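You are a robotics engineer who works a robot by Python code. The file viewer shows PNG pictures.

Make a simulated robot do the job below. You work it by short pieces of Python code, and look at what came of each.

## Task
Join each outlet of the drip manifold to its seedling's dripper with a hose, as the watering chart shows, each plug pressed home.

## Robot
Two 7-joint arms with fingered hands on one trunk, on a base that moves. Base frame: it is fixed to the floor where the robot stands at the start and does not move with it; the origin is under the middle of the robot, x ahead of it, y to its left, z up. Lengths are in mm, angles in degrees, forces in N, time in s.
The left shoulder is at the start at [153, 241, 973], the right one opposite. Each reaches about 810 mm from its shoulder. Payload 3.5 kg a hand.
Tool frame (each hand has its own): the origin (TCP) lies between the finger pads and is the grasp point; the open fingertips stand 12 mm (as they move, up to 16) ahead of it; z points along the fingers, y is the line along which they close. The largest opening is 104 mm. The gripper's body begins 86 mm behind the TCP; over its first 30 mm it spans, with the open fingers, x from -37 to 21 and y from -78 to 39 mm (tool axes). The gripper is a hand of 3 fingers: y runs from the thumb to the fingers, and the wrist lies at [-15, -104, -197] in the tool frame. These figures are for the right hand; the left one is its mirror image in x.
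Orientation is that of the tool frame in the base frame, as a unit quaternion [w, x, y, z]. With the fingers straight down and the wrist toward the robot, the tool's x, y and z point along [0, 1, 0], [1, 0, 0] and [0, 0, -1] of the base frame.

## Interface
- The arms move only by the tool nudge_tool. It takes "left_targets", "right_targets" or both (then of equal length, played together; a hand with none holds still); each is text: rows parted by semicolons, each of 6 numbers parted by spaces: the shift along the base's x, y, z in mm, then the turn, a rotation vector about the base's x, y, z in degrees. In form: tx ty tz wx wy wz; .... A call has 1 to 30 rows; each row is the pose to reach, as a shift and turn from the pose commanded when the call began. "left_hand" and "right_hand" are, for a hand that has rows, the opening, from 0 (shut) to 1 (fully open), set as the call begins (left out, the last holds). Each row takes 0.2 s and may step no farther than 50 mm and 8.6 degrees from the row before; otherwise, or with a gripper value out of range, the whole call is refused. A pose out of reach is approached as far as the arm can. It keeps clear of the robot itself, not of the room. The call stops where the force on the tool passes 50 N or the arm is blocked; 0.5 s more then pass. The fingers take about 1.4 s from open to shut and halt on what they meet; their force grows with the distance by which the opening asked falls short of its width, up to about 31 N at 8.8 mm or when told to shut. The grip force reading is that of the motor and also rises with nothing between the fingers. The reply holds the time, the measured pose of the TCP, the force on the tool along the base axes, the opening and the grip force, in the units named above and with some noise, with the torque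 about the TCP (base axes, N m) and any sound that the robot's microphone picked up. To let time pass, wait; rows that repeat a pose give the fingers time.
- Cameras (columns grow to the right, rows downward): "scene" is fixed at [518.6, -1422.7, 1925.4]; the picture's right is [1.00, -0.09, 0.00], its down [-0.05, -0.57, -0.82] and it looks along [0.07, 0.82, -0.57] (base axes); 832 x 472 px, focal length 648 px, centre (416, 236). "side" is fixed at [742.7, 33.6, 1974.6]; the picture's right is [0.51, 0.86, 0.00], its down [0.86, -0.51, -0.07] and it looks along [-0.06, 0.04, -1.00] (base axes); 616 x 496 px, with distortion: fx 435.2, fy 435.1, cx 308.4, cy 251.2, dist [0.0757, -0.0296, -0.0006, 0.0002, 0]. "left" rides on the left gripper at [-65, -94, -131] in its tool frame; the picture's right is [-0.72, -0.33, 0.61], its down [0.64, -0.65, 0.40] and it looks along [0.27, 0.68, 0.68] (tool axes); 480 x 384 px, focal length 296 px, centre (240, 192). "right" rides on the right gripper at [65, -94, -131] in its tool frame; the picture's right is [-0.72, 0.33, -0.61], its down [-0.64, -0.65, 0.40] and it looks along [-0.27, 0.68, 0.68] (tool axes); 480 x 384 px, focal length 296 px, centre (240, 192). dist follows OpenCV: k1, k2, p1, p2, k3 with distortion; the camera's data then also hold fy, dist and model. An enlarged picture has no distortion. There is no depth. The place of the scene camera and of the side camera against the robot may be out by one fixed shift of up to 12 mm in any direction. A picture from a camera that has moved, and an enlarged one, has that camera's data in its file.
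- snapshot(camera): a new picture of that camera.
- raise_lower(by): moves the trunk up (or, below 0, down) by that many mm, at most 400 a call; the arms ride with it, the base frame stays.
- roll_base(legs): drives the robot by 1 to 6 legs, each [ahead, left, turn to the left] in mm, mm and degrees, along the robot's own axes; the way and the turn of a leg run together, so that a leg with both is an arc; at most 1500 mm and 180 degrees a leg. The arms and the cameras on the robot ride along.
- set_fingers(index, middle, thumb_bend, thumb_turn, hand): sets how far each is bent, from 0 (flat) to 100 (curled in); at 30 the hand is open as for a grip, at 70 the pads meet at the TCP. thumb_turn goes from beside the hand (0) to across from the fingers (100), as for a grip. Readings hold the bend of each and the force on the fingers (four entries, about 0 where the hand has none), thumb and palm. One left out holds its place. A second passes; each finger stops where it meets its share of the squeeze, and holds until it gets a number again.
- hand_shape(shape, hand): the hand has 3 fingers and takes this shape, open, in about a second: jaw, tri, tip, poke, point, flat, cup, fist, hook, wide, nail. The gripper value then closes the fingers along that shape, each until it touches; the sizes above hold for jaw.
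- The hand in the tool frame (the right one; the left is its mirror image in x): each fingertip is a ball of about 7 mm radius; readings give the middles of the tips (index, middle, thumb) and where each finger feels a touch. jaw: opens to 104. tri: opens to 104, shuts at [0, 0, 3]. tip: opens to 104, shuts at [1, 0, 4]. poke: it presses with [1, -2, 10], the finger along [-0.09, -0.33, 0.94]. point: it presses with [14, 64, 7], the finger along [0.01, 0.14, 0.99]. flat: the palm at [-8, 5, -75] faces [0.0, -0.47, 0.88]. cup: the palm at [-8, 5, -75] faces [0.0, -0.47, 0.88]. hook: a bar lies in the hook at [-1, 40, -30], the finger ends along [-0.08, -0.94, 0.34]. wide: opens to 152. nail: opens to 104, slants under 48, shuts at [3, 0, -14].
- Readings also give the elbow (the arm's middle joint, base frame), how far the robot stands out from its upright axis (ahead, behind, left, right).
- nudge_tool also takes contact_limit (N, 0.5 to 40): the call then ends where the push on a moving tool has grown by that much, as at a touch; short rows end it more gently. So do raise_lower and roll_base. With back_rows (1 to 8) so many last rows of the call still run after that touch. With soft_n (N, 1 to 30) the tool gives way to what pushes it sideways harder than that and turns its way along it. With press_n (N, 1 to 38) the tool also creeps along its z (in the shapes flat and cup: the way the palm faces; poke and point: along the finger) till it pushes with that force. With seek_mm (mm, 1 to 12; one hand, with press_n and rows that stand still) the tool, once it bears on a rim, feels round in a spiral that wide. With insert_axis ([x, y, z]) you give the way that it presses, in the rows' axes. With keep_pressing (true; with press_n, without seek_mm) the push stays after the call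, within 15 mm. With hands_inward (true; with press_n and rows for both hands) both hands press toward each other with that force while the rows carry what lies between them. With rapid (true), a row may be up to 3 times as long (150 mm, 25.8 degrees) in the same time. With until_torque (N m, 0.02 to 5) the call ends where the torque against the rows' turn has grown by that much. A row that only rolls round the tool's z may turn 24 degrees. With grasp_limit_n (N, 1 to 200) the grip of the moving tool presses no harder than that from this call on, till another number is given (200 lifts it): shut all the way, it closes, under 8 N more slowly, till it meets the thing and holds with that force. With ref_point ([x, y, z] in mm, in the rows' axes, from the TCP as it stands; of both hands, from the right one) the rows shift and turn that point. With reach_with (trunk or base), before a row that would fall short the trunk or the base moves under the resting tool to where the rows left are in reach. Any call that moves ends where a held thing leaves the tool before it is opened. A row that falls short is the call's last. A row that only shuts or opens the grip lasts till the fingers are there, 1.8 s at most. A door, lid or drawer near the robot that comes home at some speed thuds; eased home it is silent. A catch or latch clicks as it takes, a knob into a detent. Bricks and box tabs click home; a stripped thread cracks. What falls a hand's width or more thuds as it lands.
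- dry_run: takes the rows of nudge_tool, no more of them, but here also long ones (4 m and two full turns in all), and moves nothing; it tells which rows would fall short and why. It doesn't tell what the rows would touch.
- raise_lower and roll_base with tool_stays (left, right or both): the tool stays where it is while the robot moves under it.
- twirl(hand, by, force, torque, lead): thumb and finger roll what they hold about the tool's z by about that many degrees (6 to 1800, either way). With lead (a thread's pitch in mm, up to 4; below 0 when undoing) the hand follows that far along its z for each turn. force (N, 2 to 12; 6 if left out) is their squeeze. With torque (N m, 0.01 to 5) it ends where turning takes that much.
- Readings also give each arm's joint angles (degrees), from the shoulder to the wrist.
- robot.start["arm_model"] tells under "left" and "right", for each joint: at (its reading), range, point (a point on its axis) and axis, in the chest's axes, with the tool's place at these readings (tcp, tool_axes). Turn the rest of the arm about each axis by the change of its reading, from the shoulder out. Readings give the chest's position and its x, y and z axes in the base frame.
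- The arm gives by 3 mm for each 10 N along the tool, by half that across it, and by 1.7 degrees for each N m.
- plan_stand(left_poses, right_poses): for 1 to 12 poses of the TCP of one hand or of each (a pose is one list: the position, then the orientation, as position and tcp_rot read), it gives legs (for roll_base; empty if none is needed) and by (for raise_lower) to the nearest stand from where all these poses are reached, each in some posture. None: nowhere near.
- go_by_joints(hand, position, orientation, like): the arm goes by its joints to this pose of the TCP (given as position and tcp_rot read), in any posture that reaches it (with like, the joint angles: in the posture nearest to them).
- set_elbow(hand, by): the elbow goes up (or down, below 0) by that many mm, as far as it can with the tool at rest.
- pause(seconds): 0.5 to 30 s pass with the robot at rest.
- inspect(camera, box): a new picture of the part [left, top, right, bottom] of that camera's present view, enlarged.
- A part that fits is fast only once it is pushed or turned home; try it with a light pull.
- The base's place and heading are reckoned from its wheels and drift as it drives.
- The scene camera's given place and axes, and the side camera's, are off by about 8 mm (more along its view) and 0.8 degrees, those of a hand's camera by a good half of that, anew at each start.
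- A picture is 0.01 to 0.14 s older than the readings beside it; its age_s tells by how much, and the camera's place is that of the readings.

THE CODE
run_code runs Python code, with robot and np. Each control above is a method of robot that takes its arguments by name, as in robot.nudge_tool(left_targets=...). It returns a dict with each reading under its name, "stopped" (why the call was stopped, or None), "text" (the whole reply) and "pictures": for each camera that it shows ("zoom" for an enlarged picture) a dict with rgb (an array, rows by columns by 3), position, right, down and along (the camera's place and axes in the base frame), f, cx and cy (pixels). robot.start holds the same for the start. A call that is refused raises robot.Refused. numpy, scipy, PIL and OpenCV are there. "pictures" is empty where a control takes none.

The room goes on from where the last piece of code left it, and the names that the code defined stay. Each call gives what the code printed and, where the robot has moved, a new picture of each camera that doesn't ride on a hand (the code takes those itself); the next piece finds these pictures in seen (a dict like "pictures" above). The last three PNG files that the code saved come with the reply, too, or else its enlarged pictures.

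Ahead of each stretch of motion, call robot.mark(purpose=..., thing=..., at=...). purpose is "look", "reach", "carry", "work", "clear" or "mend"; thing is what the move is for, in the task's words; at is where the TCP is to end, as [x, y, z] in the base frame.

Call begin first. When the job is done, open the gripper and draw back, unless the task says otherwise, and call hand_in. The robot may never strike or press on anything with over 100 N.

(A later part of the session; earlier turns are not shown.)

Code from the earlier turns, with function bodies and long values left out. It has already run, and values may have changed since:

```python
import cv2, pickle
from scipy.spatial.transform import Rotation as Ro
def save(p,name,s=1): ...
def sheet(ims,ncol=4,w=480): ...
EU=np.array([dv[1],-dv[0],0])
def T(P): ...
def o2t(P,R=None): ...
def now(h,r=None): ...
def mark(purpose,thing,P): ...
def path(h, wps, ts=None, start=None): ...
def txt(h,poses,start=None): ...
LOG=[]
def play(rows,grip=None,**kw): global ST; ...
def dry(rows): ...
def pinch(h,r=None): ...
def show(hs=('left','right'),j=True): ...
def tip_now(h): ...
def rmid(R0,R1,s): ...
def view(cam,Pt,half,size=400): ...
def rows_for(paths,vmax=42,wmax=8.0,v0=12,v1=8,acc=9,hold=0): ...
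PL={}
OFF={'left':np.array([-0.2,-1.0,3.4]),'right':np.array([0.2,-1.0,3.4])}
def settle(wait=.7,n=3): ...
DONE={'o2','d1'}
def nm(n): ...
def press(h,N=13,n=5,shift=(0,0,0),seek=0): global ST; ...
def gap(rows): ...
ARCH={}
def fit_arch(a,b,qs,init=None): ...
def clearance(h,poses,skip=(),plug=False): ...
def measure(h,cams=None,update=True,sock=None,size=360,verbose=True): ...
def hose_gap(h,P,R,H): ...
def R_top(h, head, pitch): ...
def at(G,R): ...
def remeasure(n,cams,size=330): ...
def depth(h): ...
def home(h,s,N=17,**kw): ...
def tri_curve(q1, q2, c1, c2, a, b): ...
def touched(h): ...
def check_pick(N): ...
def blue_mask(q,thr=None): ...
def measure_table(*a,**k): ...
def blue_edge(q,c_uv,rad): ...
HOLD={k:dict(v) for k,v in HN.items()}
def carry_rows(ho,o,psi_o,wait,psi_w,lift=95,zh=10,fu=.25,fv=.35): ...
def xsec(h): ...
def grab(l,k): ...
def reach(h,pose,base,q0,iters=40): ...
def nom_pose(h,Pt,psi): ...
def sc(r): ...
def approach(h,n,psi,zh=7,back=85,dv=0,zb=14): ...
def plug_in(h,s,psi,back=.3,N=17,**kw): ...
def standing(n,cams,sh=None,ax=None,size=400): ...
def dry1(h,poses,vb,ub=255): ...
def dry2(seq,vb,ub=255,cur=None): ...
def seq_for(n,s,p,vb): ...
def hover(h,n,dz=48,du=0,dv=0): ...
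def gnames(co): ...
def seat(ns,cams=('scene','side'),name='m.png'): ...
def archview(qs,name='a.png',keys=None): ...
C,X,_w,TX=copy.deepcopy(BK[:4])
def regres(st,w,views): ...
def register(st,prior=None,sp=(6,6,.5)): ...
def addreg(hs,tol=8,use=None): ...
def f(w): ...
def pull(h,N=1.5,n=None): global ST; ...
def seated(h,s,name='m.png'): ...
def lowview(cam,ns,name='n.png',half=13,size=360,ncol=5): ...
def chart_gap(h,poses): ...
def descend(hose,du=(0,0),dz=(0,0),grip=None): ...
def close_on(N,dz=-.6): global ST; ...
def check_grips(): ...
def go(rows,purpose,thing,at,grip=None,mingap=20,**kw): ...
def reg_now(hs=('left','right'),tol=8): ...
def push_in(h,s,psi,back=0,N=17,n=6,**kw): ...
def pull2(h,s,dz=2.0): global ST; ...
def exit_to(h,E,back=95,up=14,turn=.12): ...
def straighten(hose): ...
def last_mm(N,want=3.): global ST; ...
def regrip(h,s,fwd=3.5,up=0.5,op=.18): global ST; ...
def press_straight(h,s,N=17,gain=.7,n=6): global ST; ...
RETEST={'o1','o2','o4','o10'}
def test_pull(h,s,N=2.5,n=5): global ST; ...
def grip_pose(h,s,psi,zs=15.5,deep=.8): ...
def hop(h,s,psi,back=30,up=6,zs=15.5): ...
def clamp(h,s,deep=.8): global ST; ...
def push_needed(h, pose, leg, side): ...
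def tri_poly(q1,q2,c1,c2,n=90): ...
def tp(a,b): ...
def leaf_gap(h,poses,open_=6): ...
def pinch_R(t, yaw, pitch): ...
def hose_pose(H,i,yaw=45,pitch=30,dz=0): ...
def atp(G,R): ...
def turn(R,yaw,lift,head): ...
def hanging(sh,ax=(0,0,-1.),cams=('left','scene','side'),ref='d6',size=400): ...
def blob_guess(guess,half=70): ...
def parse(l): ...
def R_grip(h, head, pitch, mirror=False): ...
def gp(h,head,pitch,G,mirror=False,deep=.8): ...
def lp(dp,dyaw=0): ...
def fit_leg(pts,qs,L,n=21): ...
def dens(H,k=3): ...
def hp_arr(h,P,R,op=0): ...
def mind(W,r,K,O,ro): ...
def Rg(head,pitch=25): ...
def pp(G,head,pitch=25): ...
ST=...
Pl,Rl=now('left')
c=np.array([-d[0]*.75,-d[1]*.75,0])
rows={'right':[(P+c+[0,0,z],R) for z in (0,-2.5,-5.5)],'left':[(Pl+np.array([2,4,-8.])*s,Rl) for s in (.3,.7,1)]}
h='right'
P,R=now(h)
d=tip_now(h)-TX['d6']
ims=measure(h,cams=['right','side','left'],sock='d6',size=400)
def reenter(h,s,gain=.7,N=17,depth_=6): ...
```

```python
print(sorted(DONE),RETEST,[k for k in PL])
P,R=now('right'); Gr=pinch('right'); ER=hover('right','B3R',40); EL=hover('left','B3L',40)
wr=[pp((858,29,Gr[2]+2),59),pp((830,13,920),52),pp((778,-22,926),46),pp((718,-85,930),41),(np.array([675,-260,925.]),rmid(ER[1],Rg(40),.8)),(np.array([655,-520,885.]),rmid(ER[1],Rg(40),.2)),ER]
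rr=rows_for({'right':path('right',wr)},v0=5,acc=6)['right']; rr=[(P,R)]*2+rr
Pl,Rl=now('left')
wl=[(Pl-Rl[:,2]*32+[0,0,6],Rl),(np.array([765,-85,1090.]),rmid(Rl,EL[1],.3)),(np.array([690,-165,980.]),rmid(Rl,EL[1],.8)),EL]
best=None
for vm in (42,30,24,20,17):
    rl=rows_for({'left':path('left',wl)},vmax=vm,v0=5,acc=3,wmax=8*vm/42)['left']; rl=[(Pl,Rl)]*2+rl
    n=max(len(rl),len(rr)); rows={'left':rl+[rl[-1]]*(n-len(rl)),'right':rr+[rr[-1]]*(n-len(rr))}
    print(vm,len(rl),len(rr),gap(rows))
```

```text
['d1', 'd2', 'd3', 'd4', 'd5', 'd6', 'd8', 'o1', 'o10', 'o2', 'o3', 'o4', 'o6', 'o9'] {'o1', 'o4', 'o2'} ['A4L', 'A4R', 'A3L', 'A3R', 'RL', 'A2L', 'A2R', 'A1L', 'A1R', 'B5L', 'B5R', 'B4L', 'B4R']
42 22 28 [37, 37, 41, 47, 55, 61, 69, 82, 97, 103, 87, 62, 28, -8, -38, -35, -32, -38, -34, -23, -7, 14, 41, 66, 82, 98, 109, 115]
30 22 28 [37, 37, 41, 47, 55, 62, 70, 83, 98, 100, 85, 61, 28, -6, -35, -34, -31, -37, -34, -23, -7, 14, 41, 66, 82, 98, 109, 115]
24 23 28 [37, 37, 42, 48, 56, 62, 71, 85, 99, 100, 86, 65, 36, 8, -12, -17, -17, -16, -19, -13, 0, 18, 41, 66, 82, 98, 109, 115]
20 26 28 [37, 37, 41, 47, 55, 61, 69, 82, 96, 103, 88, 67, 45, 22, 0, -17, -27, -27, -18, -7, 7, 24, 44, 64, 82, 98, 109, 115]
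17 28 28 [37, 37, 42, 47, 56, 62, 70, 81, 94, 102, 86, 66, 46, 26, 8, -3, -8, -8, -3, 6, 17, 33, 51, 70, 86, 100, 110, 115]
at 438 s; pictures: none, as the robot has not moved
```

```python
print(EL[0],ER[0])
rr=rows_for({'right':path('right',wr)},v0=6,acc=8,vmax=46,v1=10)['right']; rr=[(P,R)]*2+rr
wl=[(Pl-Rl[:,2]*32+[0,0,6],Rl),(np.array([755,-40,1110.]),rmid(Rl,EL[1],.25)),(np.array([690,-110,1040.]),rmid(Rl,EL[1],.65)),(EL[0]+[5,18,50],rmid(Rl,EL[1],.95)),EL]
f=path('left',wl,ts=[.18,.5,.7,.88,1]); n=30
rl=[(Pl,Rl)]*2+[f(s) for s in np.arange(1,n-1)/(n-2)]
rows={'left':rl,'right':rr+[rr[-1]]*(n-len(rr))}
print(len(rr),gap(rows),[round(np.linalg.norm(rl[i+1][0]-rl[i][0])) for i in range(n-1)])
print(dry(rows)[:200],clearance('left',rl),clearance('right',rr,skip=('d6',)),chart_gap('right',rr))
```

```text
[ 653.  -197.9  851.1] [ 651.6 -619.7  851.1]
26 [37, 37, 43, 47, 51, 57, 67, 66, 62, 61, 68, 82, 103, 126, 145, 163, 174, 177, 176, 174, 175, 173, 168, 161, 153, 148, 136, 126, 119, 115] [0, 8, 8, 8, 7, 6, 6, 6, 7, 7, 7, 8, 8, 8, 8, 11, 18, 24, 26, 26, 25, 31, 36, 36, 31, 23, 19, 16, 12]
every row is in reach
left fingertips at the last pose, as now bent (base frame): [[686.0, 6.0, 847.0], [686.0, -23.0, 904.0], [672.0, 1.0, 847.0]]
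right fingertips at the last pose, as now bent (base {} {'hose o6': (7, 'thumb', 1), 'hose o10': (13, 'back', 2)} (110, 'index', 25)
at 438 s; pictures: scene, side
```

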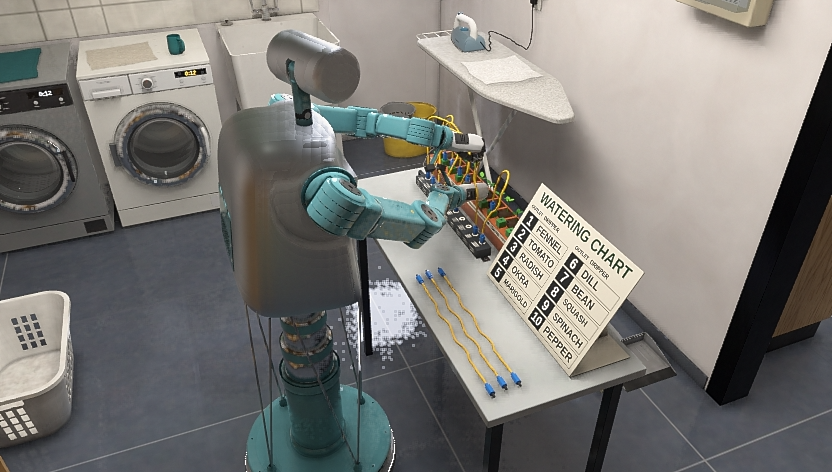

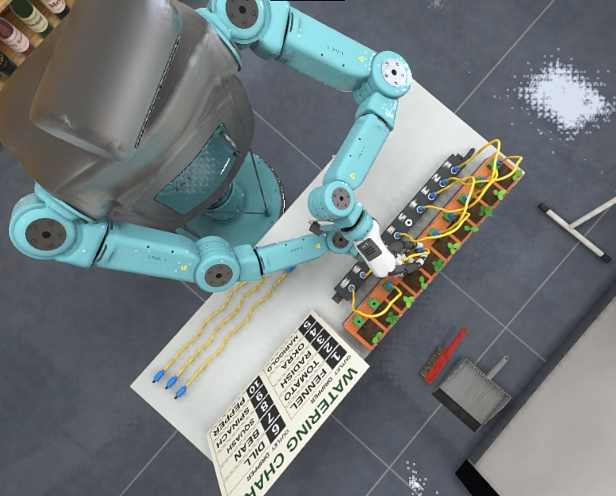

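```python
go(rows,'clear','let go of hose 9 and go to the next hose',ER[0],grip={'left':.22,'right':.22})
print(ST.get('heard'))
qs=[view('scene',np.array([850,0,970.]),170,800),view('side',np.array([850,0,970.]),150,800)]
fit_arch('o9','d6',qs); fit_arch('o6','d4',qs,init=ARCH['o6']); archview(qs,keys=['o9','o6','o10'])
print(ARCH['o9'][::3])
seat(['d6','o9'])
```

```text
t 446.6 stopped None {}
  l pinch [ 653.9 -193.7  848.6] F [0.3 1.5 0.3] w 25.0 g 0.0 tips [[0.3, 18.5, 4.2], [0.0, -19.5, 3.3]] q [68, -14, -106, 80, 28, -114, 84]
  r pinch [ 649.1 -621.6  847.3] F [-0.  -0.7 -0.3] w 25.0 g 0.1 tips [[-0.1, 17.0, 4.0], [0.3, -19.9, 3.9]] q [51, 78, -88, 123, 2, -72, 64]
None
[[ 809.2  -84.9  862.1]
 [ 809.9  -86.1  892.4]
 [ 812.   -88.   922.5]
 [ 815.4  -91.4  952.3]
 [ 819.9  -94.9  981.9]
 [ 821.7  -88.1 1011.1]
 [ 828.7  -72.9 1035.9]
 [ 844.   -52.2 1051.2]
 [ 855.5  -24.8 1052.3]
 [ 860.3    2.  1039.5]
 [ 869.    23.  1019.7]
 [ 873.3   37.6  993.8]
 [ 871.6   45.6  964.8]
 [ 870.3   47.4  934.6]]
  cost 31 rivals []
d6 views 2 shoulder [0.  0.4 1.7] tip [-0.   0.3 -9.3] axis deg [-0.3 -0.4] hex dir 23.846033737417606 sd [0.3 0.5 0.6 0.5 0.3 1.2]
  cost 35 rivals [(41, 4.2), (41, 4.2)]
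o9 views 2 shoulder [ 0.  -0.1  2.2] tip [ 0.1 -0.  -8.8] axis deg [0.4 0.1] hex dir 59.101637273511166 sd [0.3 0.4 0.6 0.5 0.4 0.7]
at 447 s; pictures: scene, side, a.png, m.png
```

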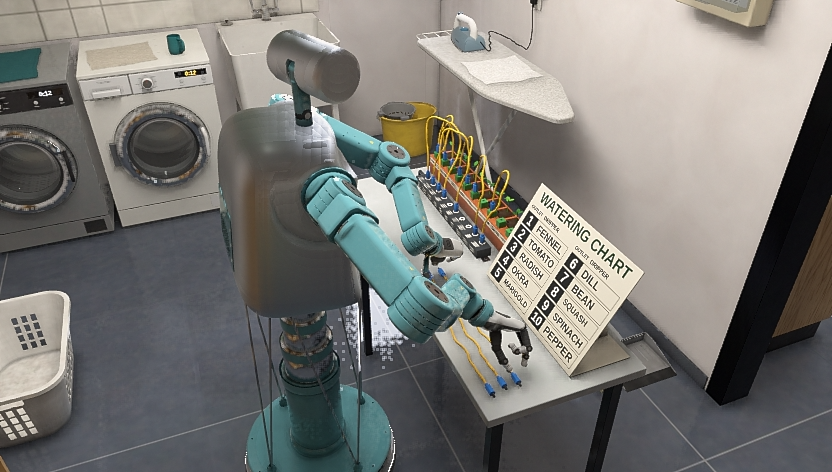

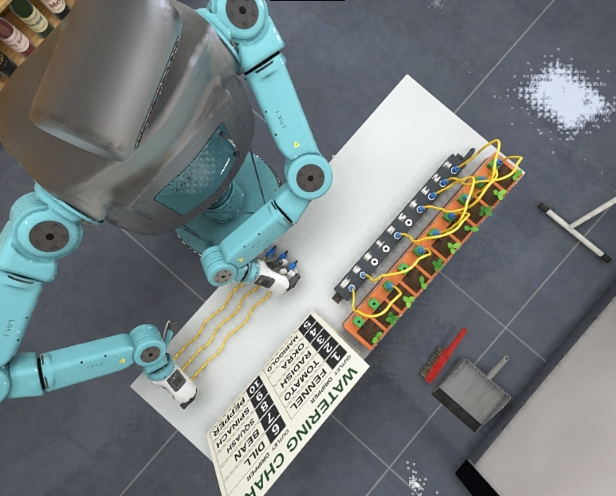

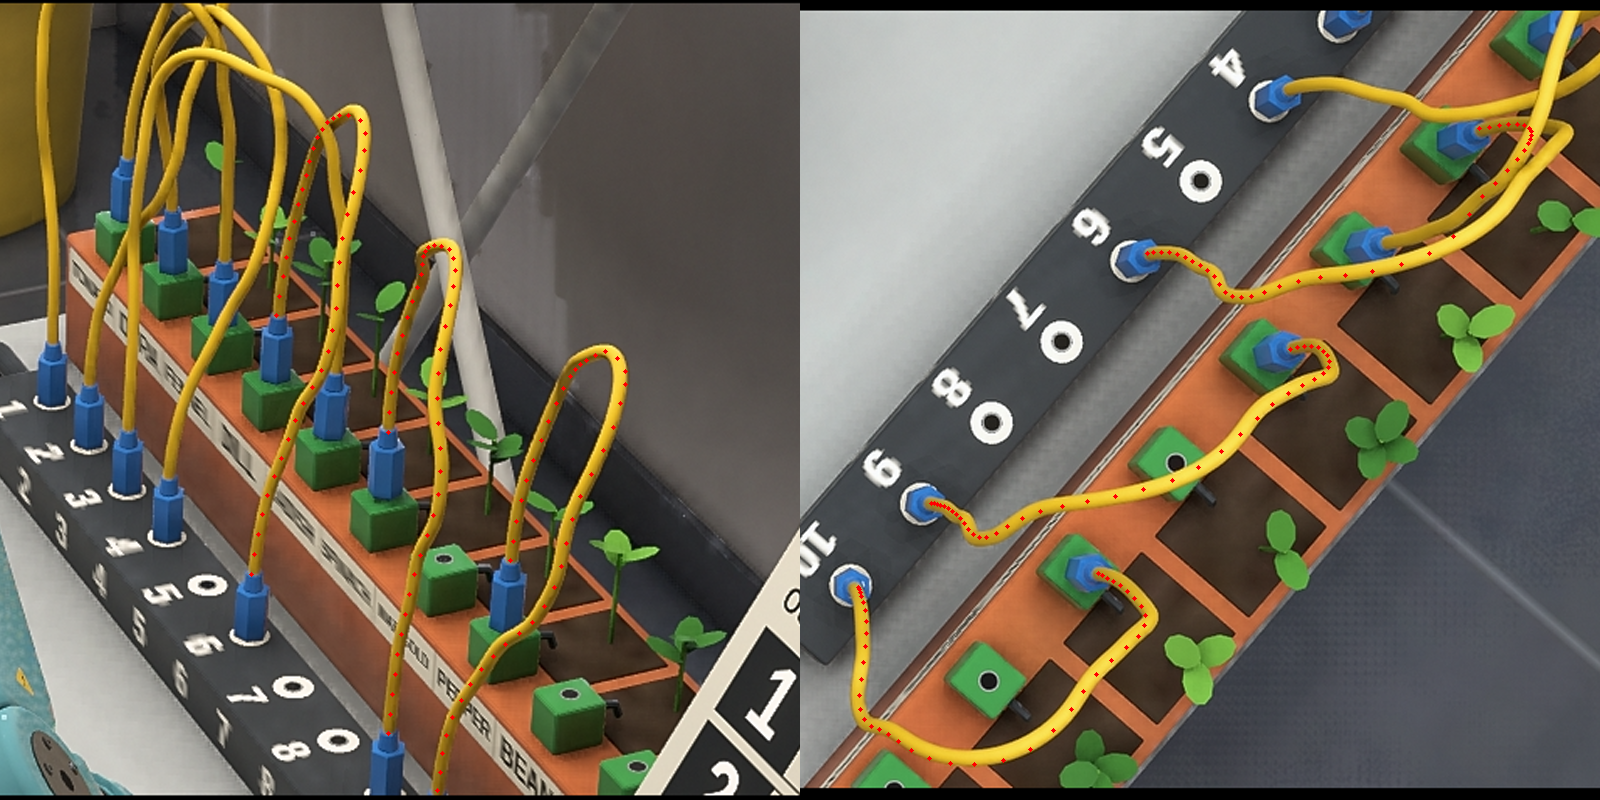

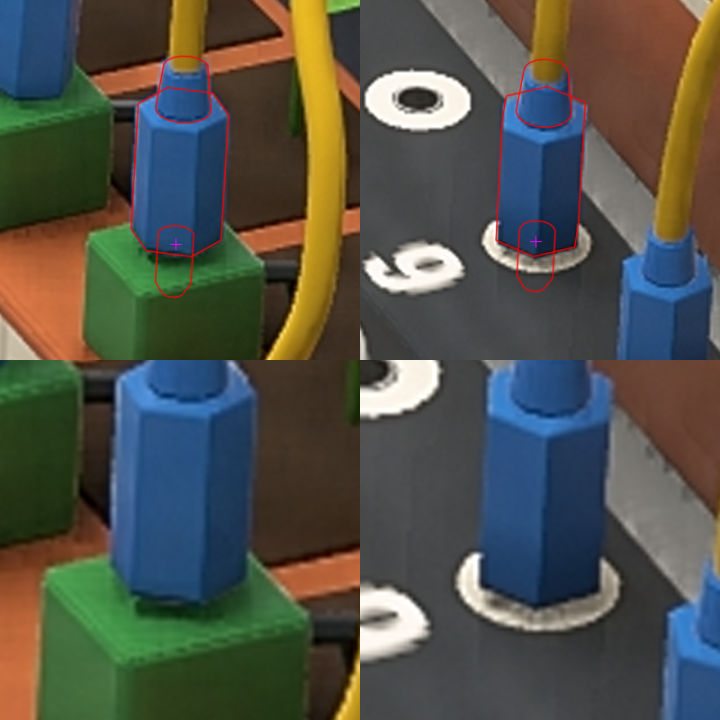

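```python
ns=['o1','o2','o3','o4','o6','o9','o10','d1','d2','d3','d4','d5','d6','d8']
seat(ns[:7],name='m.png'); seat(ns[7:],name='n.png')
ims=[view('scene',TX[n]+[0,0,2],11,300)['rgb'] for n in ns]
for im,n in zip(ims,ns): cv2.putText(im,n,(5,25),0,.9,(255,255,255),2)
save(sheet(ims,5,300),'a.png')
```

```text
cost 41 rivals [(15, 1.5), (15, 1.5)]
o1 views 2 shoulder [-0.   0.1  0.8] tip [ -0.   -0.1 -10.2] axis deg [-0.1 -0.8] hex dir 57.47851040792577 sd [0.3 0.6 0.7 0.6 0.3 1.3]
  cost 34 rivals []
o2 views 2 shoulder [-0.1  0.4  1.1] tip [-0.1  0.  -9.9] axis deg [ 0.  -1.6] hex dir 1.259671460703816 sd [0.3 0.6 0.7 0.5 0.3 0.8]
  cost 34 rivals []
o3 views 2 shoulder [-0.   0.3  1. ] tip [ -0.1  -0.  -10. ] axis deg [-0.2 -1.6] hex dir 0.7163247057136602 sd [0.3 0.5 0.6 0.5 0.3 0.8]
  cost 35 rivals []
o4 views 2 shoulder [0.2 0.1 0.8] tip [  0.2   0.1 -10.2] axis deg [-0.1  0.1] hex dir 9.676554315191872 sd [0.3 0.5 0.6 0.4 0.3 0.7]
  cost 37 rivals [(9, 1.7), (9, 1.7)]
o6 views 2 shoulder [0.2 0.8 0.7] tip [ -0.2   0.8 -10.3] axis deg [-1.9 -0. ] hex dir 55.391849837437945 sd [0.3 0.5 0.6 0.4 0.3 0.9]
  cost 34 rivals [(42, 4.2), (42, 4.2)]
o9 views 2 shoulder [ 0.  -0.   2.2] tip [ 0.1 -0.  -8.8] axis deg [0.3 0.1] hex dir 59.29658930105774 sd [0.3 0.4 0.6 0.5 0.4 0.7]
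  cost 33 rivals [(12, 1.7), (12, 1.7)]
o10 views 2 shoulder [0.1 0.  0.8] tip [  0.5   0.6 -10.2] axis deg [2.1 3.1] hex dir 14.387889642027003 sd [0.3 0.4 0.6 0.3 0.3 0.9]
  cost 40 rivals [(8, 1.5), (8, 1.5)]
d1 views 2 shoulder [0.  0.8 0.9] tip [  0.2   1.6 -10.1] axis deg [0.8 4.4] hex dir 50.62024138059208 sd [0.3 0.7 0.7 1.2 0.7 1.6]
  cost 48 rivals []
d2 views 2 shoulder [-0.8 -0.7  1.1] tip [-0.3 -0.4 -9.9] axis deg [2.2 1.7] hex dir 15.806771659422765 sd [0.3 0.6 0.7 0.7 0.4 1.2]
  cost 54 rivals []
d3 views 2 shoulder [ 0.1  0.  -0.5] tip [  0.2  -0.1 -11.5] axis deg [ 0.4 -0.7] hex dir 58.26084114413861 sd [0.3 0.6 0.7 0.7 0.4 1.3]
  cost 39 rivals [(8, 2.0), (8, 2.0)]
d4 views 2 shoulder [-0.   0.   0.7] tip [ -0.1   0.4 -10.3] axis deg [-0.3  1.8] hex dir 16.547314866094823 sd [0.3 0.6 0.6 0.8 0.4 1. ]
  cost 38 rivals [(15, 1.4), (15, 1.4)]
d5 views 2 shoulder [0.1 0.1 1.1] tip [-0.2  0.5 -9.9] axis deg [-1.4  2.4] hex dir 46.78473394786904 sd [0.3 0.5 0.6 0.5 0.3 1.1]
  cost 30 rivals []
d6 views 2 shoulder [0.1 0.4 1.8] tip [ 0.   0.3 -9.2] axis deg [-0.2 -0.3] hex dir 23.47274077885774 sd [0.3 0.5 0.6 0.5 0.3 1.2]
  cost 35 rivals []
d8 views 2 shoulder [-0.1  0.   0.7] tip [ -0.2   0.1 -10.3] axis deg [-0.3  0.5] hex dir 54.72671837953029 sd [0.3 0.5 0.6 0.4 0.3 0.8]
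at 447 s; pictures: m.png, n.png, a.png
```

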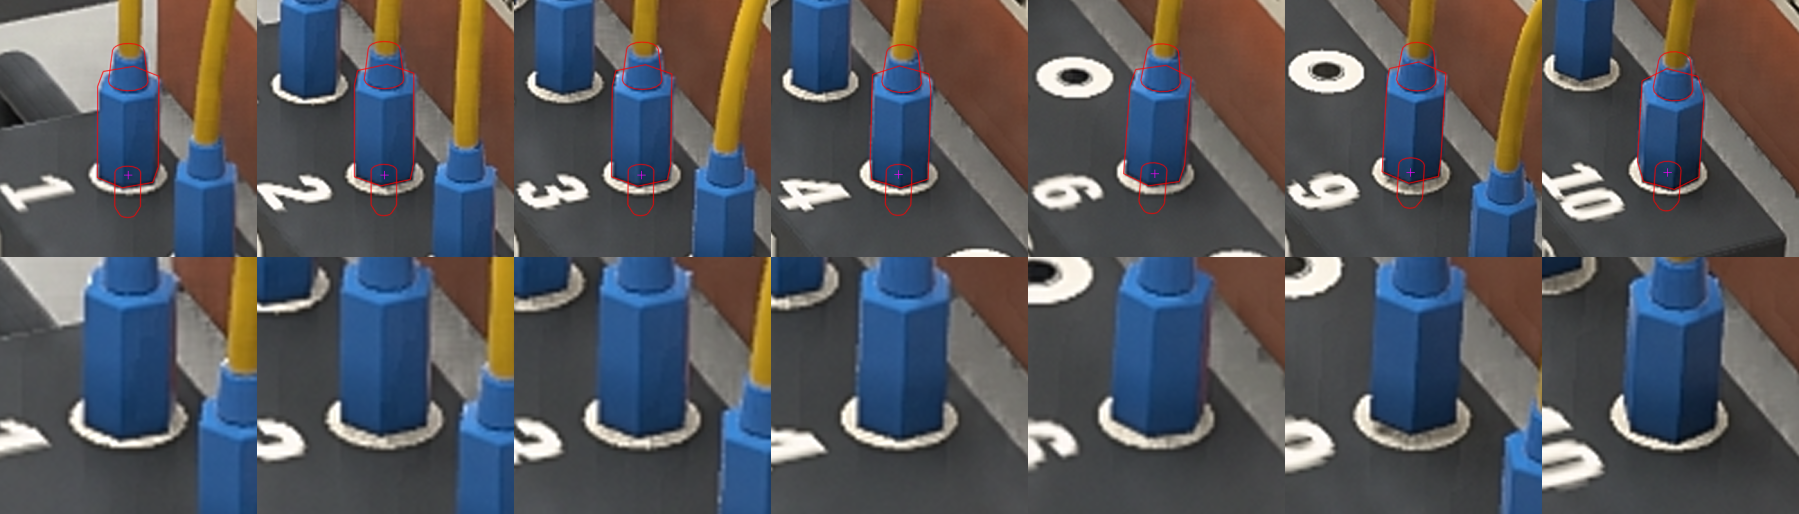

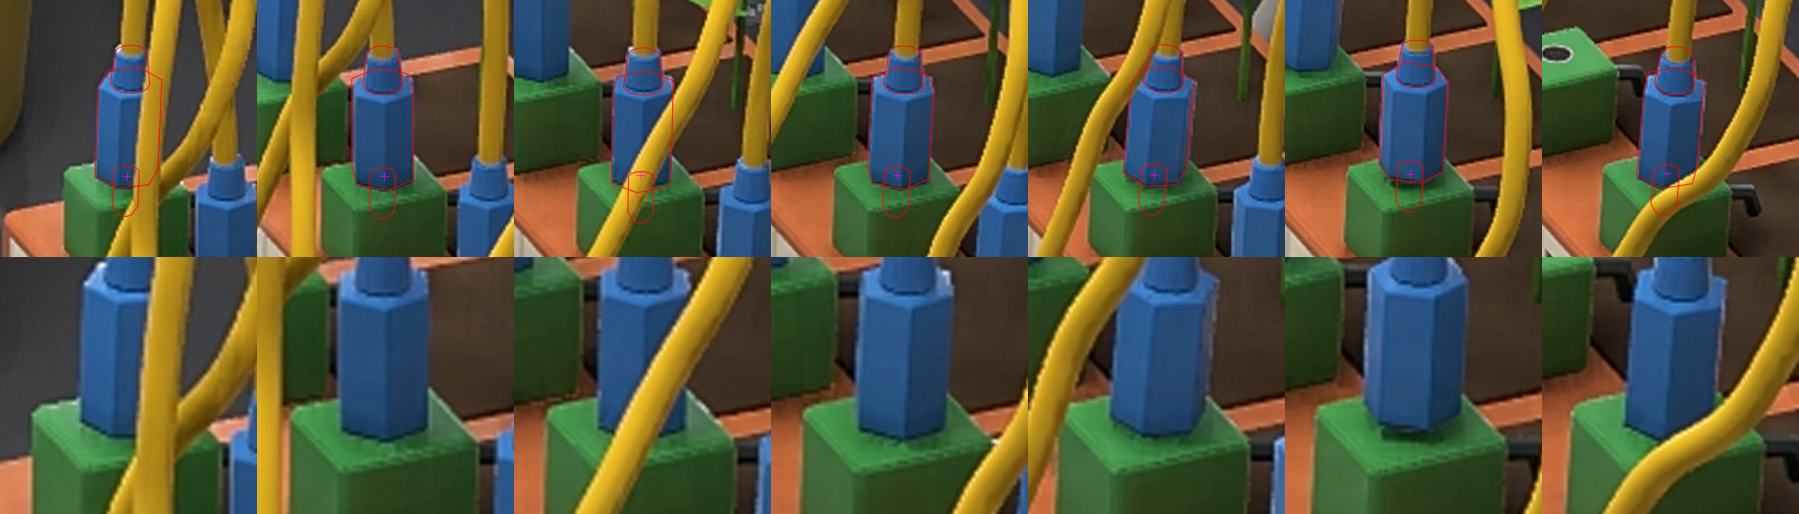

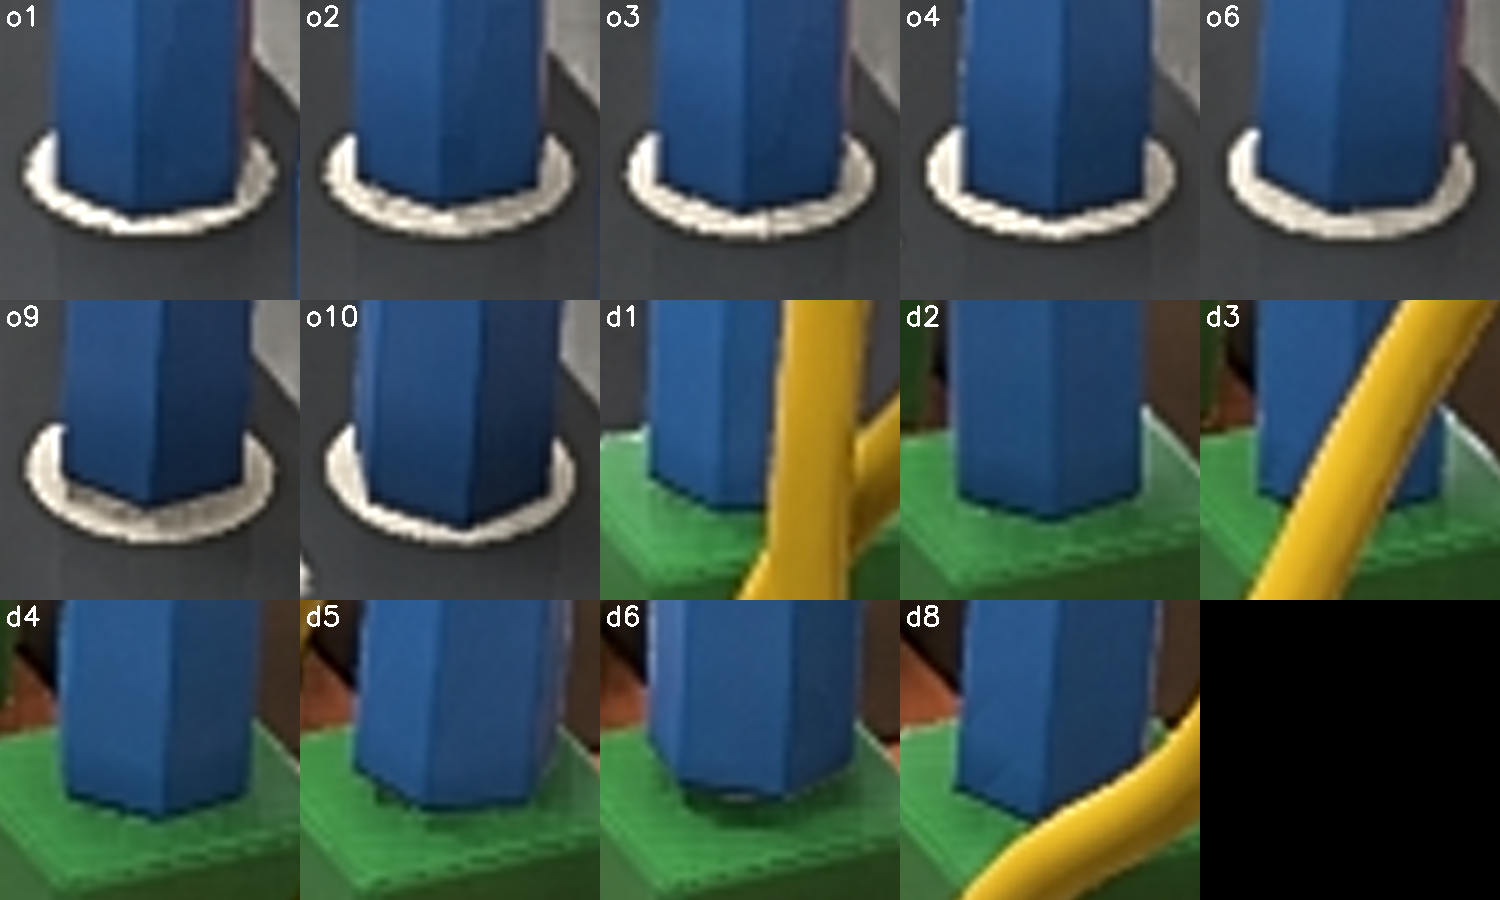

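```python
for i,l in enumerate(LOG):
    for h in ('left','right'):
        try: F=np.array(eval(grab(l,h+'_wrist_force')))
        except: continue
        mf=grab(l,h+'_mean force'); P=np.array(eval(grab(l,h+'_position')))
        if F[2]<-1.6 or (grab(l,'heard') and F[2]>5):
            Pt=o2t(P,np.eye(3))[0]
            print(i,grab(l,'time_s'),h,'z',P[2],'F',F,'mean',mf,'heard',grab(l,'heard'),'v~',round(Pt[1]) if i>=84 else '')
```

```text
14 84.8 left z 904.3 F [-3.7  1.2 11.8] mean [-1.96, 1.31, 9.54] heard snap v~ 
15 86.2 left z 906.3 F [-0.4  0.3 -5.6] mean [-0.54, 0.93, -1.96] heard None v~ 
22 121.5 right z 843.9 F [-5.8 -0.3 10.4] mean [-5.89, -0.94, 10.71] heard snap v~ 
23 122.6 right z 845.5 F [-3.6  0.9 -5.3] mean [-3.55, 0.63, -0.17] heard None v~ 
27 132.2 left z 905.2 F [-2.9  0.1 14.3] mean [-2.22, 0.53, 10.5] heard snap v~ 
28 133.4 left z 908.6 F [-1.7 -3.2 -8.1] mean [-0.52, -1.05, -0.05] heard None v~ 
35 153.0 right z 847.9 F [ 0.1 -0.1 10.4] mean [-0.59, 0.31, 9.16] heard snap v~ 
37 155.0 right z 847.8 F [ 0.8  4.1 -2.7] mean [1.0, 3.8, -1.26] heard None v~ 
55 209.7 left z 907.1 F [ 1.1  1.2 15. ] mean [1.84, 0.7, 12.55] heard snap v~ 
56 210.8 left z 909.4 F [ 4.1 -2.3 -4.7] mean [3.3, -0.81, 1.35] heard None v~ 
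61 228.2 left z 846.3 F [-1.6 -1.3 10.3] mean [-1.2, -0.64, 9.0] heard snap v~ 
62 229.3 left z 848.5 F [ 0.5 -2.6 -3.8] mean [0.6, -1.8, -0.8] heard None v~ 
66 240.9 right z 908.8 F [ 0.6 -1.2 10.6] mean [0.12, -1.4, 9.26] heard snap v~ 
67 242.2 right z 909.6 F [ 0.4  0.4 -6.1] mean [0.48, 0.22, -1.84] heard None v~ 
73 264.4 left z 846.2 F [-3.5  0.4 16.9] mean [-2.63, -0.46, 14.85] heard snap v~ 
74 265.6 left z 848.1 F [ 1.4 -3.2 -5.5] mean [-0.05, -1.86, 1.12] heard None v~ 
82 282.4 right z 908.2 F [-1.5 -1.6 12. ] mean [1.15, -0.86, 10.3] heard snap v~ 
83 283.7 right z 913.0 F [-1.4  2.1 -2.1] mean [-0.1, 0.64, 1.8] heard None v~ 
92 303.7 left z 907.7 F [-4.   0.5 14.1] mean [-1.81, 0.75, 10.48] heard snap v~ 105
93 304.9 left z 911.2 F [-1.   0.  -7.7] mean [-1.55, 0.25, 0.01] heard None v~ 105
99 322.4 right z 844.2 F [-0.6 -2.5 13.9] mean [-0.25, -1.67, 11.17] heard snap v~ -136
102 324.8 right z 846.9 F [-0.4  3.2 -2.8] mean [-0.05, 2.4, -1.42] heard None v~ -135
105 333.7 left z 910.5 F [-1.1  2.4 14.4] mean [-0.53, 1.8, 10.16] heard snap v~ -65
107 335.3 left z 913.2 F [ 1.   1.2 -5.5] mean [0.85, 0.99, -2.02] heard None v~ -66
118 358.4 right z 844.3 F [-0.3 -3.5 15.1] mean [-0.56, -2.71, 11.37] heard snap v~ -85
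121 361.1 right z 848.1 F [-2.1  1.4 -2.4] mean [-0.97, 2.0, -2.2] heard None v~ -85
122 362.1 right z 849.2 F [-1.9  1.8 -2.3] mean [-1.97, 1.97, -2.31] heard None v~ -86
126 367.4 right z 843.1 F [ 1.5 -2.  14.9] mean [0.44, -1.96, 10.5] heard snap v~ -85
127 368.6 right z 847.8 F [-1.2  2.4 -5.2] mean [0.28, 0.77, -1.06] heard None v~ -85
131 375.6 right z 850.1 F [-0.1  3.2 -4.6] mean [0.63, 3.01, -4.45] heard None v~ -130
150 430.6 right z 909.1 F [ 1.  -2.9 14.9] mean [0.15, -1.59, 10.85] heard snap v~ 48
154 437.2 right z 908.0 F [ 2.6 -2.9 14.9] mean [1.7, -1.65, 9.74] heard snap v~ 46
155 438.4 right z 912.4 F [-0.9 -1.  -6.3] mean [0.46, -0.54, -1.62] heard None v~ 47
at 447 s; pictures: none, as the robot has not moved
```

```python
qs=[view('scene',np.array([850,200,980.]),170,800),view('side',np.array([850,200,980.]),170,800)]
archview(qs,keys=['o1','o2','o3','o4','o6'])
OWN={'d1':'o2','d2':'o4','d3':'o1','d4':'o6','d5':'o3','d6':'o9','d7':'o5','d8':'o10','d9':'o7','d10':'o8'}
def obst(s=None):
    O={}
    for a,A in ARCH.items():
        D=dens(A)
        if s: D=D[np.linalg.norm(D-(TX[s]+[0,0,20]),axis=1)>45]
        O['h'+a[1:]]=(D,2.8)
    for n in DONE:
        if n!=s: O['p'+n]=(TX[n]+np.array([[0,0,z] for z in (4,12,20,27)]),7.3)
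    return O
def score(h,pose,s=None,op=6,thr=8,O=None):
    W,r,K=hp_arr(h,*pose,op); O=O or obst(s); res={k:mind(W,r,K,*v) for k,v in O.items()}
    return {k:v for k,v in res.items() if v[0]<thr}
def gpl(h,s,head,pitch=35,zs=16,deep=.8): return gp(h,head,pitch,TX[s]+[0,0,zs],deep=deep)
for s,heads in (('d6',(-30,-40,-50,-60)),('d5',(-10,-20,-30,-40,-50)),('d2',(-20,-30,-40,-50,-60)),('o4',(-10,-25,-40)),('o2',(-10,-25,-40)),('o1',(-10,-25,-40))):
    for hd_ in heads:
        for pt in ((25,35) if s[0]=='d' else (35,)): print(s,hd_,pt,score('left',gpl('left',s,hd_,pt),s))
for hd_ in (10,20,30): print('o9',hd_,score('right',gpl('right','o9',hd_),'o9'))
```

```text
d6 -30 25 {'h6': (0, 'thumb')}
d6 -30 35 {'h6': (0, 'thumb')}
d6 -40 25 {'h6': (-8, 'thumb'), 'pd5': (3, 'middle')}
d6 -40 35 {'h6': (-8, 'thumb'), 'pd5': (3, 'middle')}
d6 -50 25 {'h6': (-9, 'thumb'), 'h4': (-1, 'back'), 'h3': (3, 'middle'), 'pd5': (-4, 'middle')}
d6 -50 35 {'h6': (-10, 'thumb'), 'h4': (3, 'back'), 'h3': (0, 'middle'), 'pd5': (-4, 'middle')}
d6 -60 25 {'h6': (-1, 'thumb'), 'h4': (-11, 'back'), 'h3': (-5, 'middle'), 'pd5': (-11, 'middle')}
d6 -60 35 {'h6': (-2, 'thumb'), 'h4': (-5, 'back'), 'h3': (-7, 'middle'), 'pd5': (-8, 'middle')}
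d5 -10 25 {'h4': (-8, 'middle')}
d5 -10 35 {'h4': (-5, 'middle')}
d5 -20 25 {'h4': (-8, 'index')}
d5 -20 35 {'h4': (-11, 'middle')}
d5 -30 25 {'h4': (-6, 'index'), 'h3': (5, 'back')}
d5 -30 35 {'h4': (-6, 'index')}
d5 -40 25 {'h4': (-5, 'middle'), 'h3': (-5, 'back'), 'pd4': (3, 'middle')}
d5 -40 35 {'h4': (-1, 'index'), 'h3': (3, 'back'), 'pd4': (3, 'middle')}
d5 -50 25 {'h6': (3, 'middle'), 'h4': (-6, 'middle'), 'h3': (-15, 'back'), 'pd4': (-4, 'middle')}
d5 -50 35 {'h6': (0, 'middle'), 'h4': (-8, 'middle'), 'h3': (-6, 'back'), 'pd4': (-4, 'middle')}
d2 -20 25 {'h1': (-5, 'middle')}
d2 -20 35 {'h1': (-3, 'middle')}
d2 -30 25 {'h1': (5, 'middle')}
d2 -30 35 {'h1': (6, 'middle')}
d2 -40 25 {'h2': (7, 'index'), 'h1': (-2, 'thumb'), 'pd1': (3, 'middle')}
d2 -40 35 {'h2': (4, 'index'), 'h1': (-3, 'thumb'), 'pd1': (3, 'middle')}
d2 -50 25 {'h2': (-1, 'index'), 'h1': (-10, 'thumb'), 'pd1': (-4, 'middle')}
d2 -50 35 {'h2': (-2, 'index'), 'h1': (-11, 'thumb'), 'pd1': (-4, 'middle')}
d2 -60 25 {'h2': (-8, 'index'), 'h1': (-7, 'thumb'), 'pd1': (-11, 'middle')}
d2 -60 35 {'h2': (-8, 'middle'), 'h1': (-8, 'thumb'), 'pd1': (-8, 'middle')}
o4 -10 35 {}
o4 -25 35 {'po3': (5, 'index')}
o4 -40 35 {'h3': (1, 'index'), 'po3': (-5, 'middle')}
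o2 -10 35 {}
o2 -25 35 {'po1': (4, 'index')}
o2 -40 35 {'h1': (1, 'middle'), 'po1': (-5, 'middle')}
o1 -10 35 {}
o1 -25 35 {}
o1 -40 35 {}
o9 10 {}
o9 20 {'po10': (6, 'index')}
o9 30 {'h10': (6, 'index'), 'po10': (3, 'middle')}
at 447 s; pictures: a.png
```

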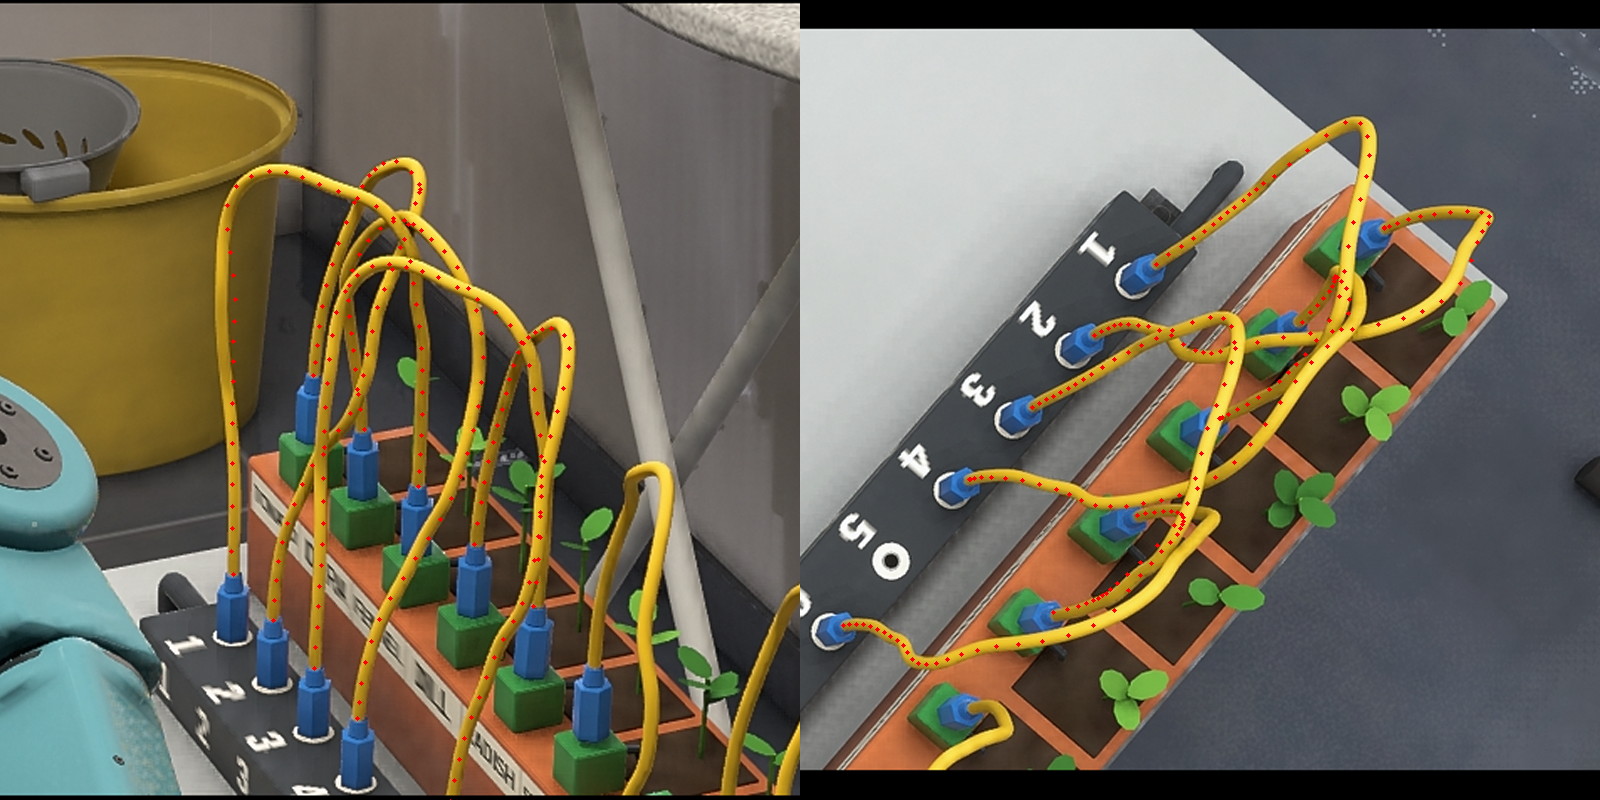

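```python
def pushes(h,pose,left=(),right=(),op=6,part=None):
    # how far each outlet leg must move sideways (square to the hand's long axis) to lie on the given side of the hand
    W,r,K=hp_arr(h,*pose,op); P,R=pose; out={}
    a=R@np.array([0,.25,1.]); a[2]=0; a/=np.linalg.norm(a); l=np.array([-a[1],a[0],0])
    for side,ls in ((1,left),(-1,right)):
        for k in ls:
            A=dens(ARCH[k][:17]) if k[0]=='o' else dens(ARCH[OWN[k]][-14:])
            d=A[:,None]-W[None]; lat=d@l*side; rest=(d**2).sum(2)-lat**2; rr=(r+2.8)**2-rest
            need=np.where(rr>0,np.sqrt(np.maximum(rr,0))-lat,-99); i,j=np.unravel_index(need.argmax(),need.shape)
            if need[i,j]>-8: out[k]=(round(need[i,j]),K[j],round(A[i,2]))
    return out
for hd_ in (-35,-45,-55): print('d6',hd_,pushes('left',gpl('left','d6',hd_),left=('o4','d5'),right=('o6',)))
for hd_ in (-10,0,10,20): print('d5',hd_,pushes('left',gpl('left','d5',hd_),left=('o4','d4'),right=('o6','d6')))
for hd_ in (-40,-50,-60): print('d2 from left',hd_,pushes('left',gpl('left','d2',hd_),left=('d1',),right=('o1','o2')))
for hd_ in (-10,0,10,20,30): print('d2 between',hd_,pushes('left',gpl('left','d2',hd_),left=('o1','d1'),right=('o2','o3','d3')))
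for hd_ in (10,20,30): print('d2 mirror',hd_,pushes('left',gp('left',hd_,35,TX['d2']+[0,0,16],mirror=True),left=('o1','d1'),right=('o2','o3','d3')))
for hd_ in (10,20,25,30,40): print('d7',hd_,pushes('right',gpl('right','d7',hd_,zs=20),left=('o6','d6'),right=('o9','d8'),op=0))
for hd_ in (-10,0,10): print('d9',hd_,pushes('right',gpl('right','d9',hd_,zs=20),left=('o9','d8'),right=('o10',),op=0))
for hd_ in (50,60,70): print('d9 r',hd_,pushes('right',gpl('right','d9',hd_,zs=20),left=('o9','o10','d8'),op=0),chart_gap('right',[gpl('right','d9',hd_,zs=20)]))
for hd_ in (10,20,30,40): print('d10',hd_,pushes('right',gpl('right','d10',hd_,zs=20),left=('o9','o10'),op=0),chart_gap('right',[gpl('right','d10',hd_,zs=20)]))
print(ARCH['o10'][::2])
```

```text
d6 -35 {'o6': (23, 'thumb', 931)}
d6 -45 {'d5': (-5, 'middle', 925), 'o6': (15, 'thumb', 931)}
d6 -55 {'o4': (1, 'back', 958), 'd5': (3, 'middle', 925), 'o6': (6, 'thumb', 928)}
d5 -10 {'o4': (6, 'middle', 924)}
d5 0 {'o4': (-2, 'middle', 921), 'o6': (-3, 'thumb', 938)}
d5 10 {'o6': (8, 'thumb', 941)}
d5 20 {'o6': (20, 'thumb', 941)}
d2 from left -40 {'d1': (-5, 'index', 940), 'o1': (28, 'thumb', 940)}
d2 from left -50 {'d1': (2, 'index', 947), 'o1': (18, 'thumb', 936)}
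d2 from left -60 {'d1': (11, 'middle', 933), 'o1': (8, 'thumb', 933)}
d2 between -10 {'o1': (45, 'back', 961), 'o2': (-5, 'thumb', 935)}
d2 between 0 {'o1': (33, 'back', 961), 'o2': (5, 'thumb', 938)}
d2 between 10 {'o1': (18, 'back', 961), 'o2': (16, 'thumb', 941)}
d2 between 20 {'o1': (5, 'middle', 930), 'o2': (27, 'thumb', 941), 'o3': (16, 'palm', 969)}
d2 between 30 {'o1': (-4, 'middle', 923), 'o2': (39, 'thumb', 941), 'o3': (37, 'palm', 969), 'd3': (-3, 'thumb', 934)}
d2 mirror 10 {'o1': (36, 'thumb', 951)}
d2 mirror 20 {'o1': (26, 'thumb', 947), 'o2': (0, 'index', 941)}
d2 mirror 30 {'o1': (16, 'thumb', 947), 'o2': (13, 'back', 952), 'o3': (-7, 'back', 969)}
d7 10 {}
d7 20 {}
d7 25 {}
d7 30 {'o9': (-4, 'back', 959)}
d7 40 {'o9': (4, 'back', 962)}
d9 -10 {'o9': (33, 'thumb', 952), 'o10': (8, 'middle', 929)}
d9 0 {'o9': (21, 'thumb', 949), 'o10': (15, 'middle', 929)}
d9 10 {'o9': (10, 'thumb', 949), 'o10': (24, 'middle', 932)}
d9 r 50 {'o10': (41, 'thumb', 959)} (26, 'back', 0)
d9 r 60 {'o10': (32, 'thumb', 961)} (18, 'back', 0)
d9 r 70 {'o10': (21, 'thumb', 959)} (9, 'back', 0)
d10 10 {'o10': (15, 'thumb', 948)} (14, 'middle', 0)
d10 20 {'o10': (4, 'thumb', 948)} (7, 'middle', 0)
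d10 30 {'o10': (-8, 'thumb', 946)} (-1, 'middle', 0)
d10 40 {} (-7, 'middle', 0)
[[ 809.2 -130.9  862.1]
 [ 809.1 -133.3  881.9]
 [ 810.9 -136.5  901.5]
 [ 814.7 -142.5  920.1]
 [ 819.2 -150.9  937.6]
 [ 824.3 -161.9  953.4]
 [ 829.4 -171.2  970.2]
 [ 834.  -173.7  989.4]
 [ 838.  -172.2 1008.9]
 [ 845.3 -171.4 1027.5]
 [ 856.  -166.4 1043.4]
 [ 867.3 -154.3 1053.6]
 [ 873.4 -135.6 1054.3]
 [ 874.  -117.7 1046.4]
 [ 876.5 -102.3 1034. ]
 [ 880.5  -88.2 1020.4]
 [ 880.7  -78.8 1002.9]
 [ 877.4  -74.3  983.7]
 [ 873.6  -71.8  964.2]
 [ 871.   -70.5  944.4]
 [ 870.2  -68.8  924.6]]
at 447 s; pictures: none, as the robot has not moved
```

```python
def lpz(u,v,z,head,pitch=35): R=R_grip('left',head,pitch); return np.array([u,v,z],float)-R@OFF['left'],R
def back_of(s,head,d,pitch=35,zs=16,dz=0,dl=0):
    hd=np.array([np.cos(np.radians(head)),np.sin(np.radians(head)),0]); l=np.array([-hd[1],hd[0],0]); G=TX[s]+[0,0,zs+dz]-hd*d+l*dl; return lpz(*G,head,pitch)
GP={'o9':gpl('left','o9',-12),'d6':gpl('left','d6',-44,42,18),'d5':gpl('left','d5',0,38,17),'o4':gpl('left','o4',-10),'o2':gpl('left','o2',-10),'o1':gpl('left','o1',-15),'d2':gpl('left','d2',-44,42,18)}
P0,R0=now('left')
RT={'o9':[(P0+[25,25,22],rmid(R0,GP['o9'][1],.3)),back_of('o9',-12,70,dz=14),back_of('o9',-12,22,dz=3),GP['o9']],
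 'd6':[back_of('o9',-12,22,dz=3),lpz(760,-50,872,-12),lpz(758,55,905,-12,38),lpz(790,95,915,-16,40),lpz(828,86,914,-28,42),back_of('d6',-41,24,42,18,2),GP['d6']],
 'd5':[back_of('d6',-41,24,42,18,2),lpz(834,86,914,-22,40),back_of('d5',-4,22,38,17,2),GP['d5']],
 'o4':[back_of('d5',0,30,38,17,2),lpz(790,102,905,-2),lpz(768,128,868,-8),back_of('o4',-10,22,dz=4),GP['o4']],
 'o2':[back_of('o4',-10,20,dz=2),lpz(772,195,852,-10),back_of('o2',-10,20,dz=2),GP['o2']],
 'o1':[back_of('o2',-10,20,dz=2),lpz(778,266,850,-12),back_of('o1',-15,20,dz=2),GP['o1']],
 'd2':[back_of('o1',-15,20,dz=2),lpz(776,315,868,-25),lpz(800,340,908,-40,41),back_of('d2',-44,45,42,18,3),back_of('d2',-44,20,42,18,2),GP['d2']]}
SIDES={'d6':dict(left=('o4','d5'),right=('o6',)),'d5':dict(left=('o4','d4'),right=('o6','d6')),'d2':dict(left=('d1',),right=('o1','o2'))}
st=now('left'); allr=[]
for s,w in RT.items():
    r=rows_for({'left':path('left',w,start=st)},vmax=36,v0=7,v1=4,acc=6)['left']; st=w[-1]; allr+=r[::3]+[r[-1]]
    res={}
    for i,p_ in enumerate(r):
        for k,v in score('left',p_,s,op=5,thr=5,O={k:v for k,v in obst(s).items()}).items():
            if v[0]<res.get(k,(99,))[0]: res[k]=v+(i,)
    print(s,len(r),res,{k:v for k,v in clearance('left',r).items() if 'hose' not in k and 'plug' not in k},leaf_gap('left',r))
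    if s in SIDES: print('   ',[pushes('left',p_,op=5,**SIDES[s]) for p_ in r[-7:]])
print(len(allr)); print(robot.dry_run(left_targets=txt('left',allr[::2][:29]+[allr[-1]]))['text'][:400])
```

```text
Traceback (most recent call last):
  File "code244", line 15, in <module>
    st=now('left'); allr=[]
  File "code18", line 12, in now
    def now(h,r=None): return o2t(*tool(ST if r is None else r,h))
                              ~~~^^^^^^^^^^^^^^^^^^^^^^^^^^^^^^^^^
  File "code18", line 8, in o2t
    return T(Pw) if R is None else (T(Pw),RT.T@Rw()@R)
                                    ~^^^^
  File "code9", line 6, in T
    def T(P): return np.asarray(P,float)@RT
                     ~~~~~~~~~~~~~~~~~~~^~~
ValueError: matmul: Input operand 1 does not have enough dimensions (has 0, gufunc core with signature (n?,k),(k,m?)->(n?,m?) requires 1)
at 447 s; pictures: none, as the robot has not moved
```

```python
ROUTE=RT
A_=np.array([X[n] for n in X if n in TX]); B_=np.array([TX[n] for n in X if n in TX])
RT_=np.linalg.lstsq(A_,B_,rcond=None)[0]; print(np.round(RT_,6).tolist(),np.abs(A_@RT_-B_).max(),[float(x) for x in EU])
RT=np.array([EU,np.cross([0,0,1.],EU),[0,0,1.]]).T; print(np.abs(RT-RT_).max(),np.abs(A_@RT-B_).max())
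print(now('left')[0],pinch('left'),pinch('right'))
used=set()
import types
def gn(co):
    s=set(co.co_names)
    for c in co.co_consts:
        if isinstance(c,types.CodeType): s|=gn(c)
    return s
for k,v in list(globals().items()):
    if isinstance(v,types.FunctionType) and v.__globals__ is globals(): used|={x for x in gn(v.__code__) if x in globals() and not callable(globals()[x]) and not isinstance(globals()[x],types.ModuleType)}
print(sorted(used))
```

```text
[[0.953343, -0.301889, -0.0], [0.301889, 0.953343, 0.0], [-0.0, 0.0, 1.0]] 5.684341886080801e-13 [0.9533430481994839, 0.3018891062123914, 0.0]
5.527018126886738e-16 1.1368683772161603e-13
[ 654.3 -196.   851.6] [ 653.9 -193.7  848.6] [ 649.1 -621.6  847.3]
['AL', 'AM', 'ARCH', 'BLUE', 'BP', 'C', 'CAMS', 'CH', 'CP', 'CR', 'DONE', 'EU', 'EV', 'EXT', 'EZ', 'FIX', 'GS', 'Gl', 'HM', 'HOLD', 'IGNORE', 'LABEL', 'LEAF', 'LOG', 'NOM', 'OFF', 'OWN', 'PIV', 'PL', 'Pl', 'REG', 'RETEST', 'RT', 'Rl', 'S', 'SG', 'ST', 'STAND', 'TH', 'TX', 'VIEWS', 'VN', 'WS', 'X', 'ZP', 'ZZ', '_A16', '_A6', 'c_', 'full', 'h', 'l', 'names', 'qz', 'r_', 'robot', 'x']
at 447 s; pictures: none, as the robot has not moved
```

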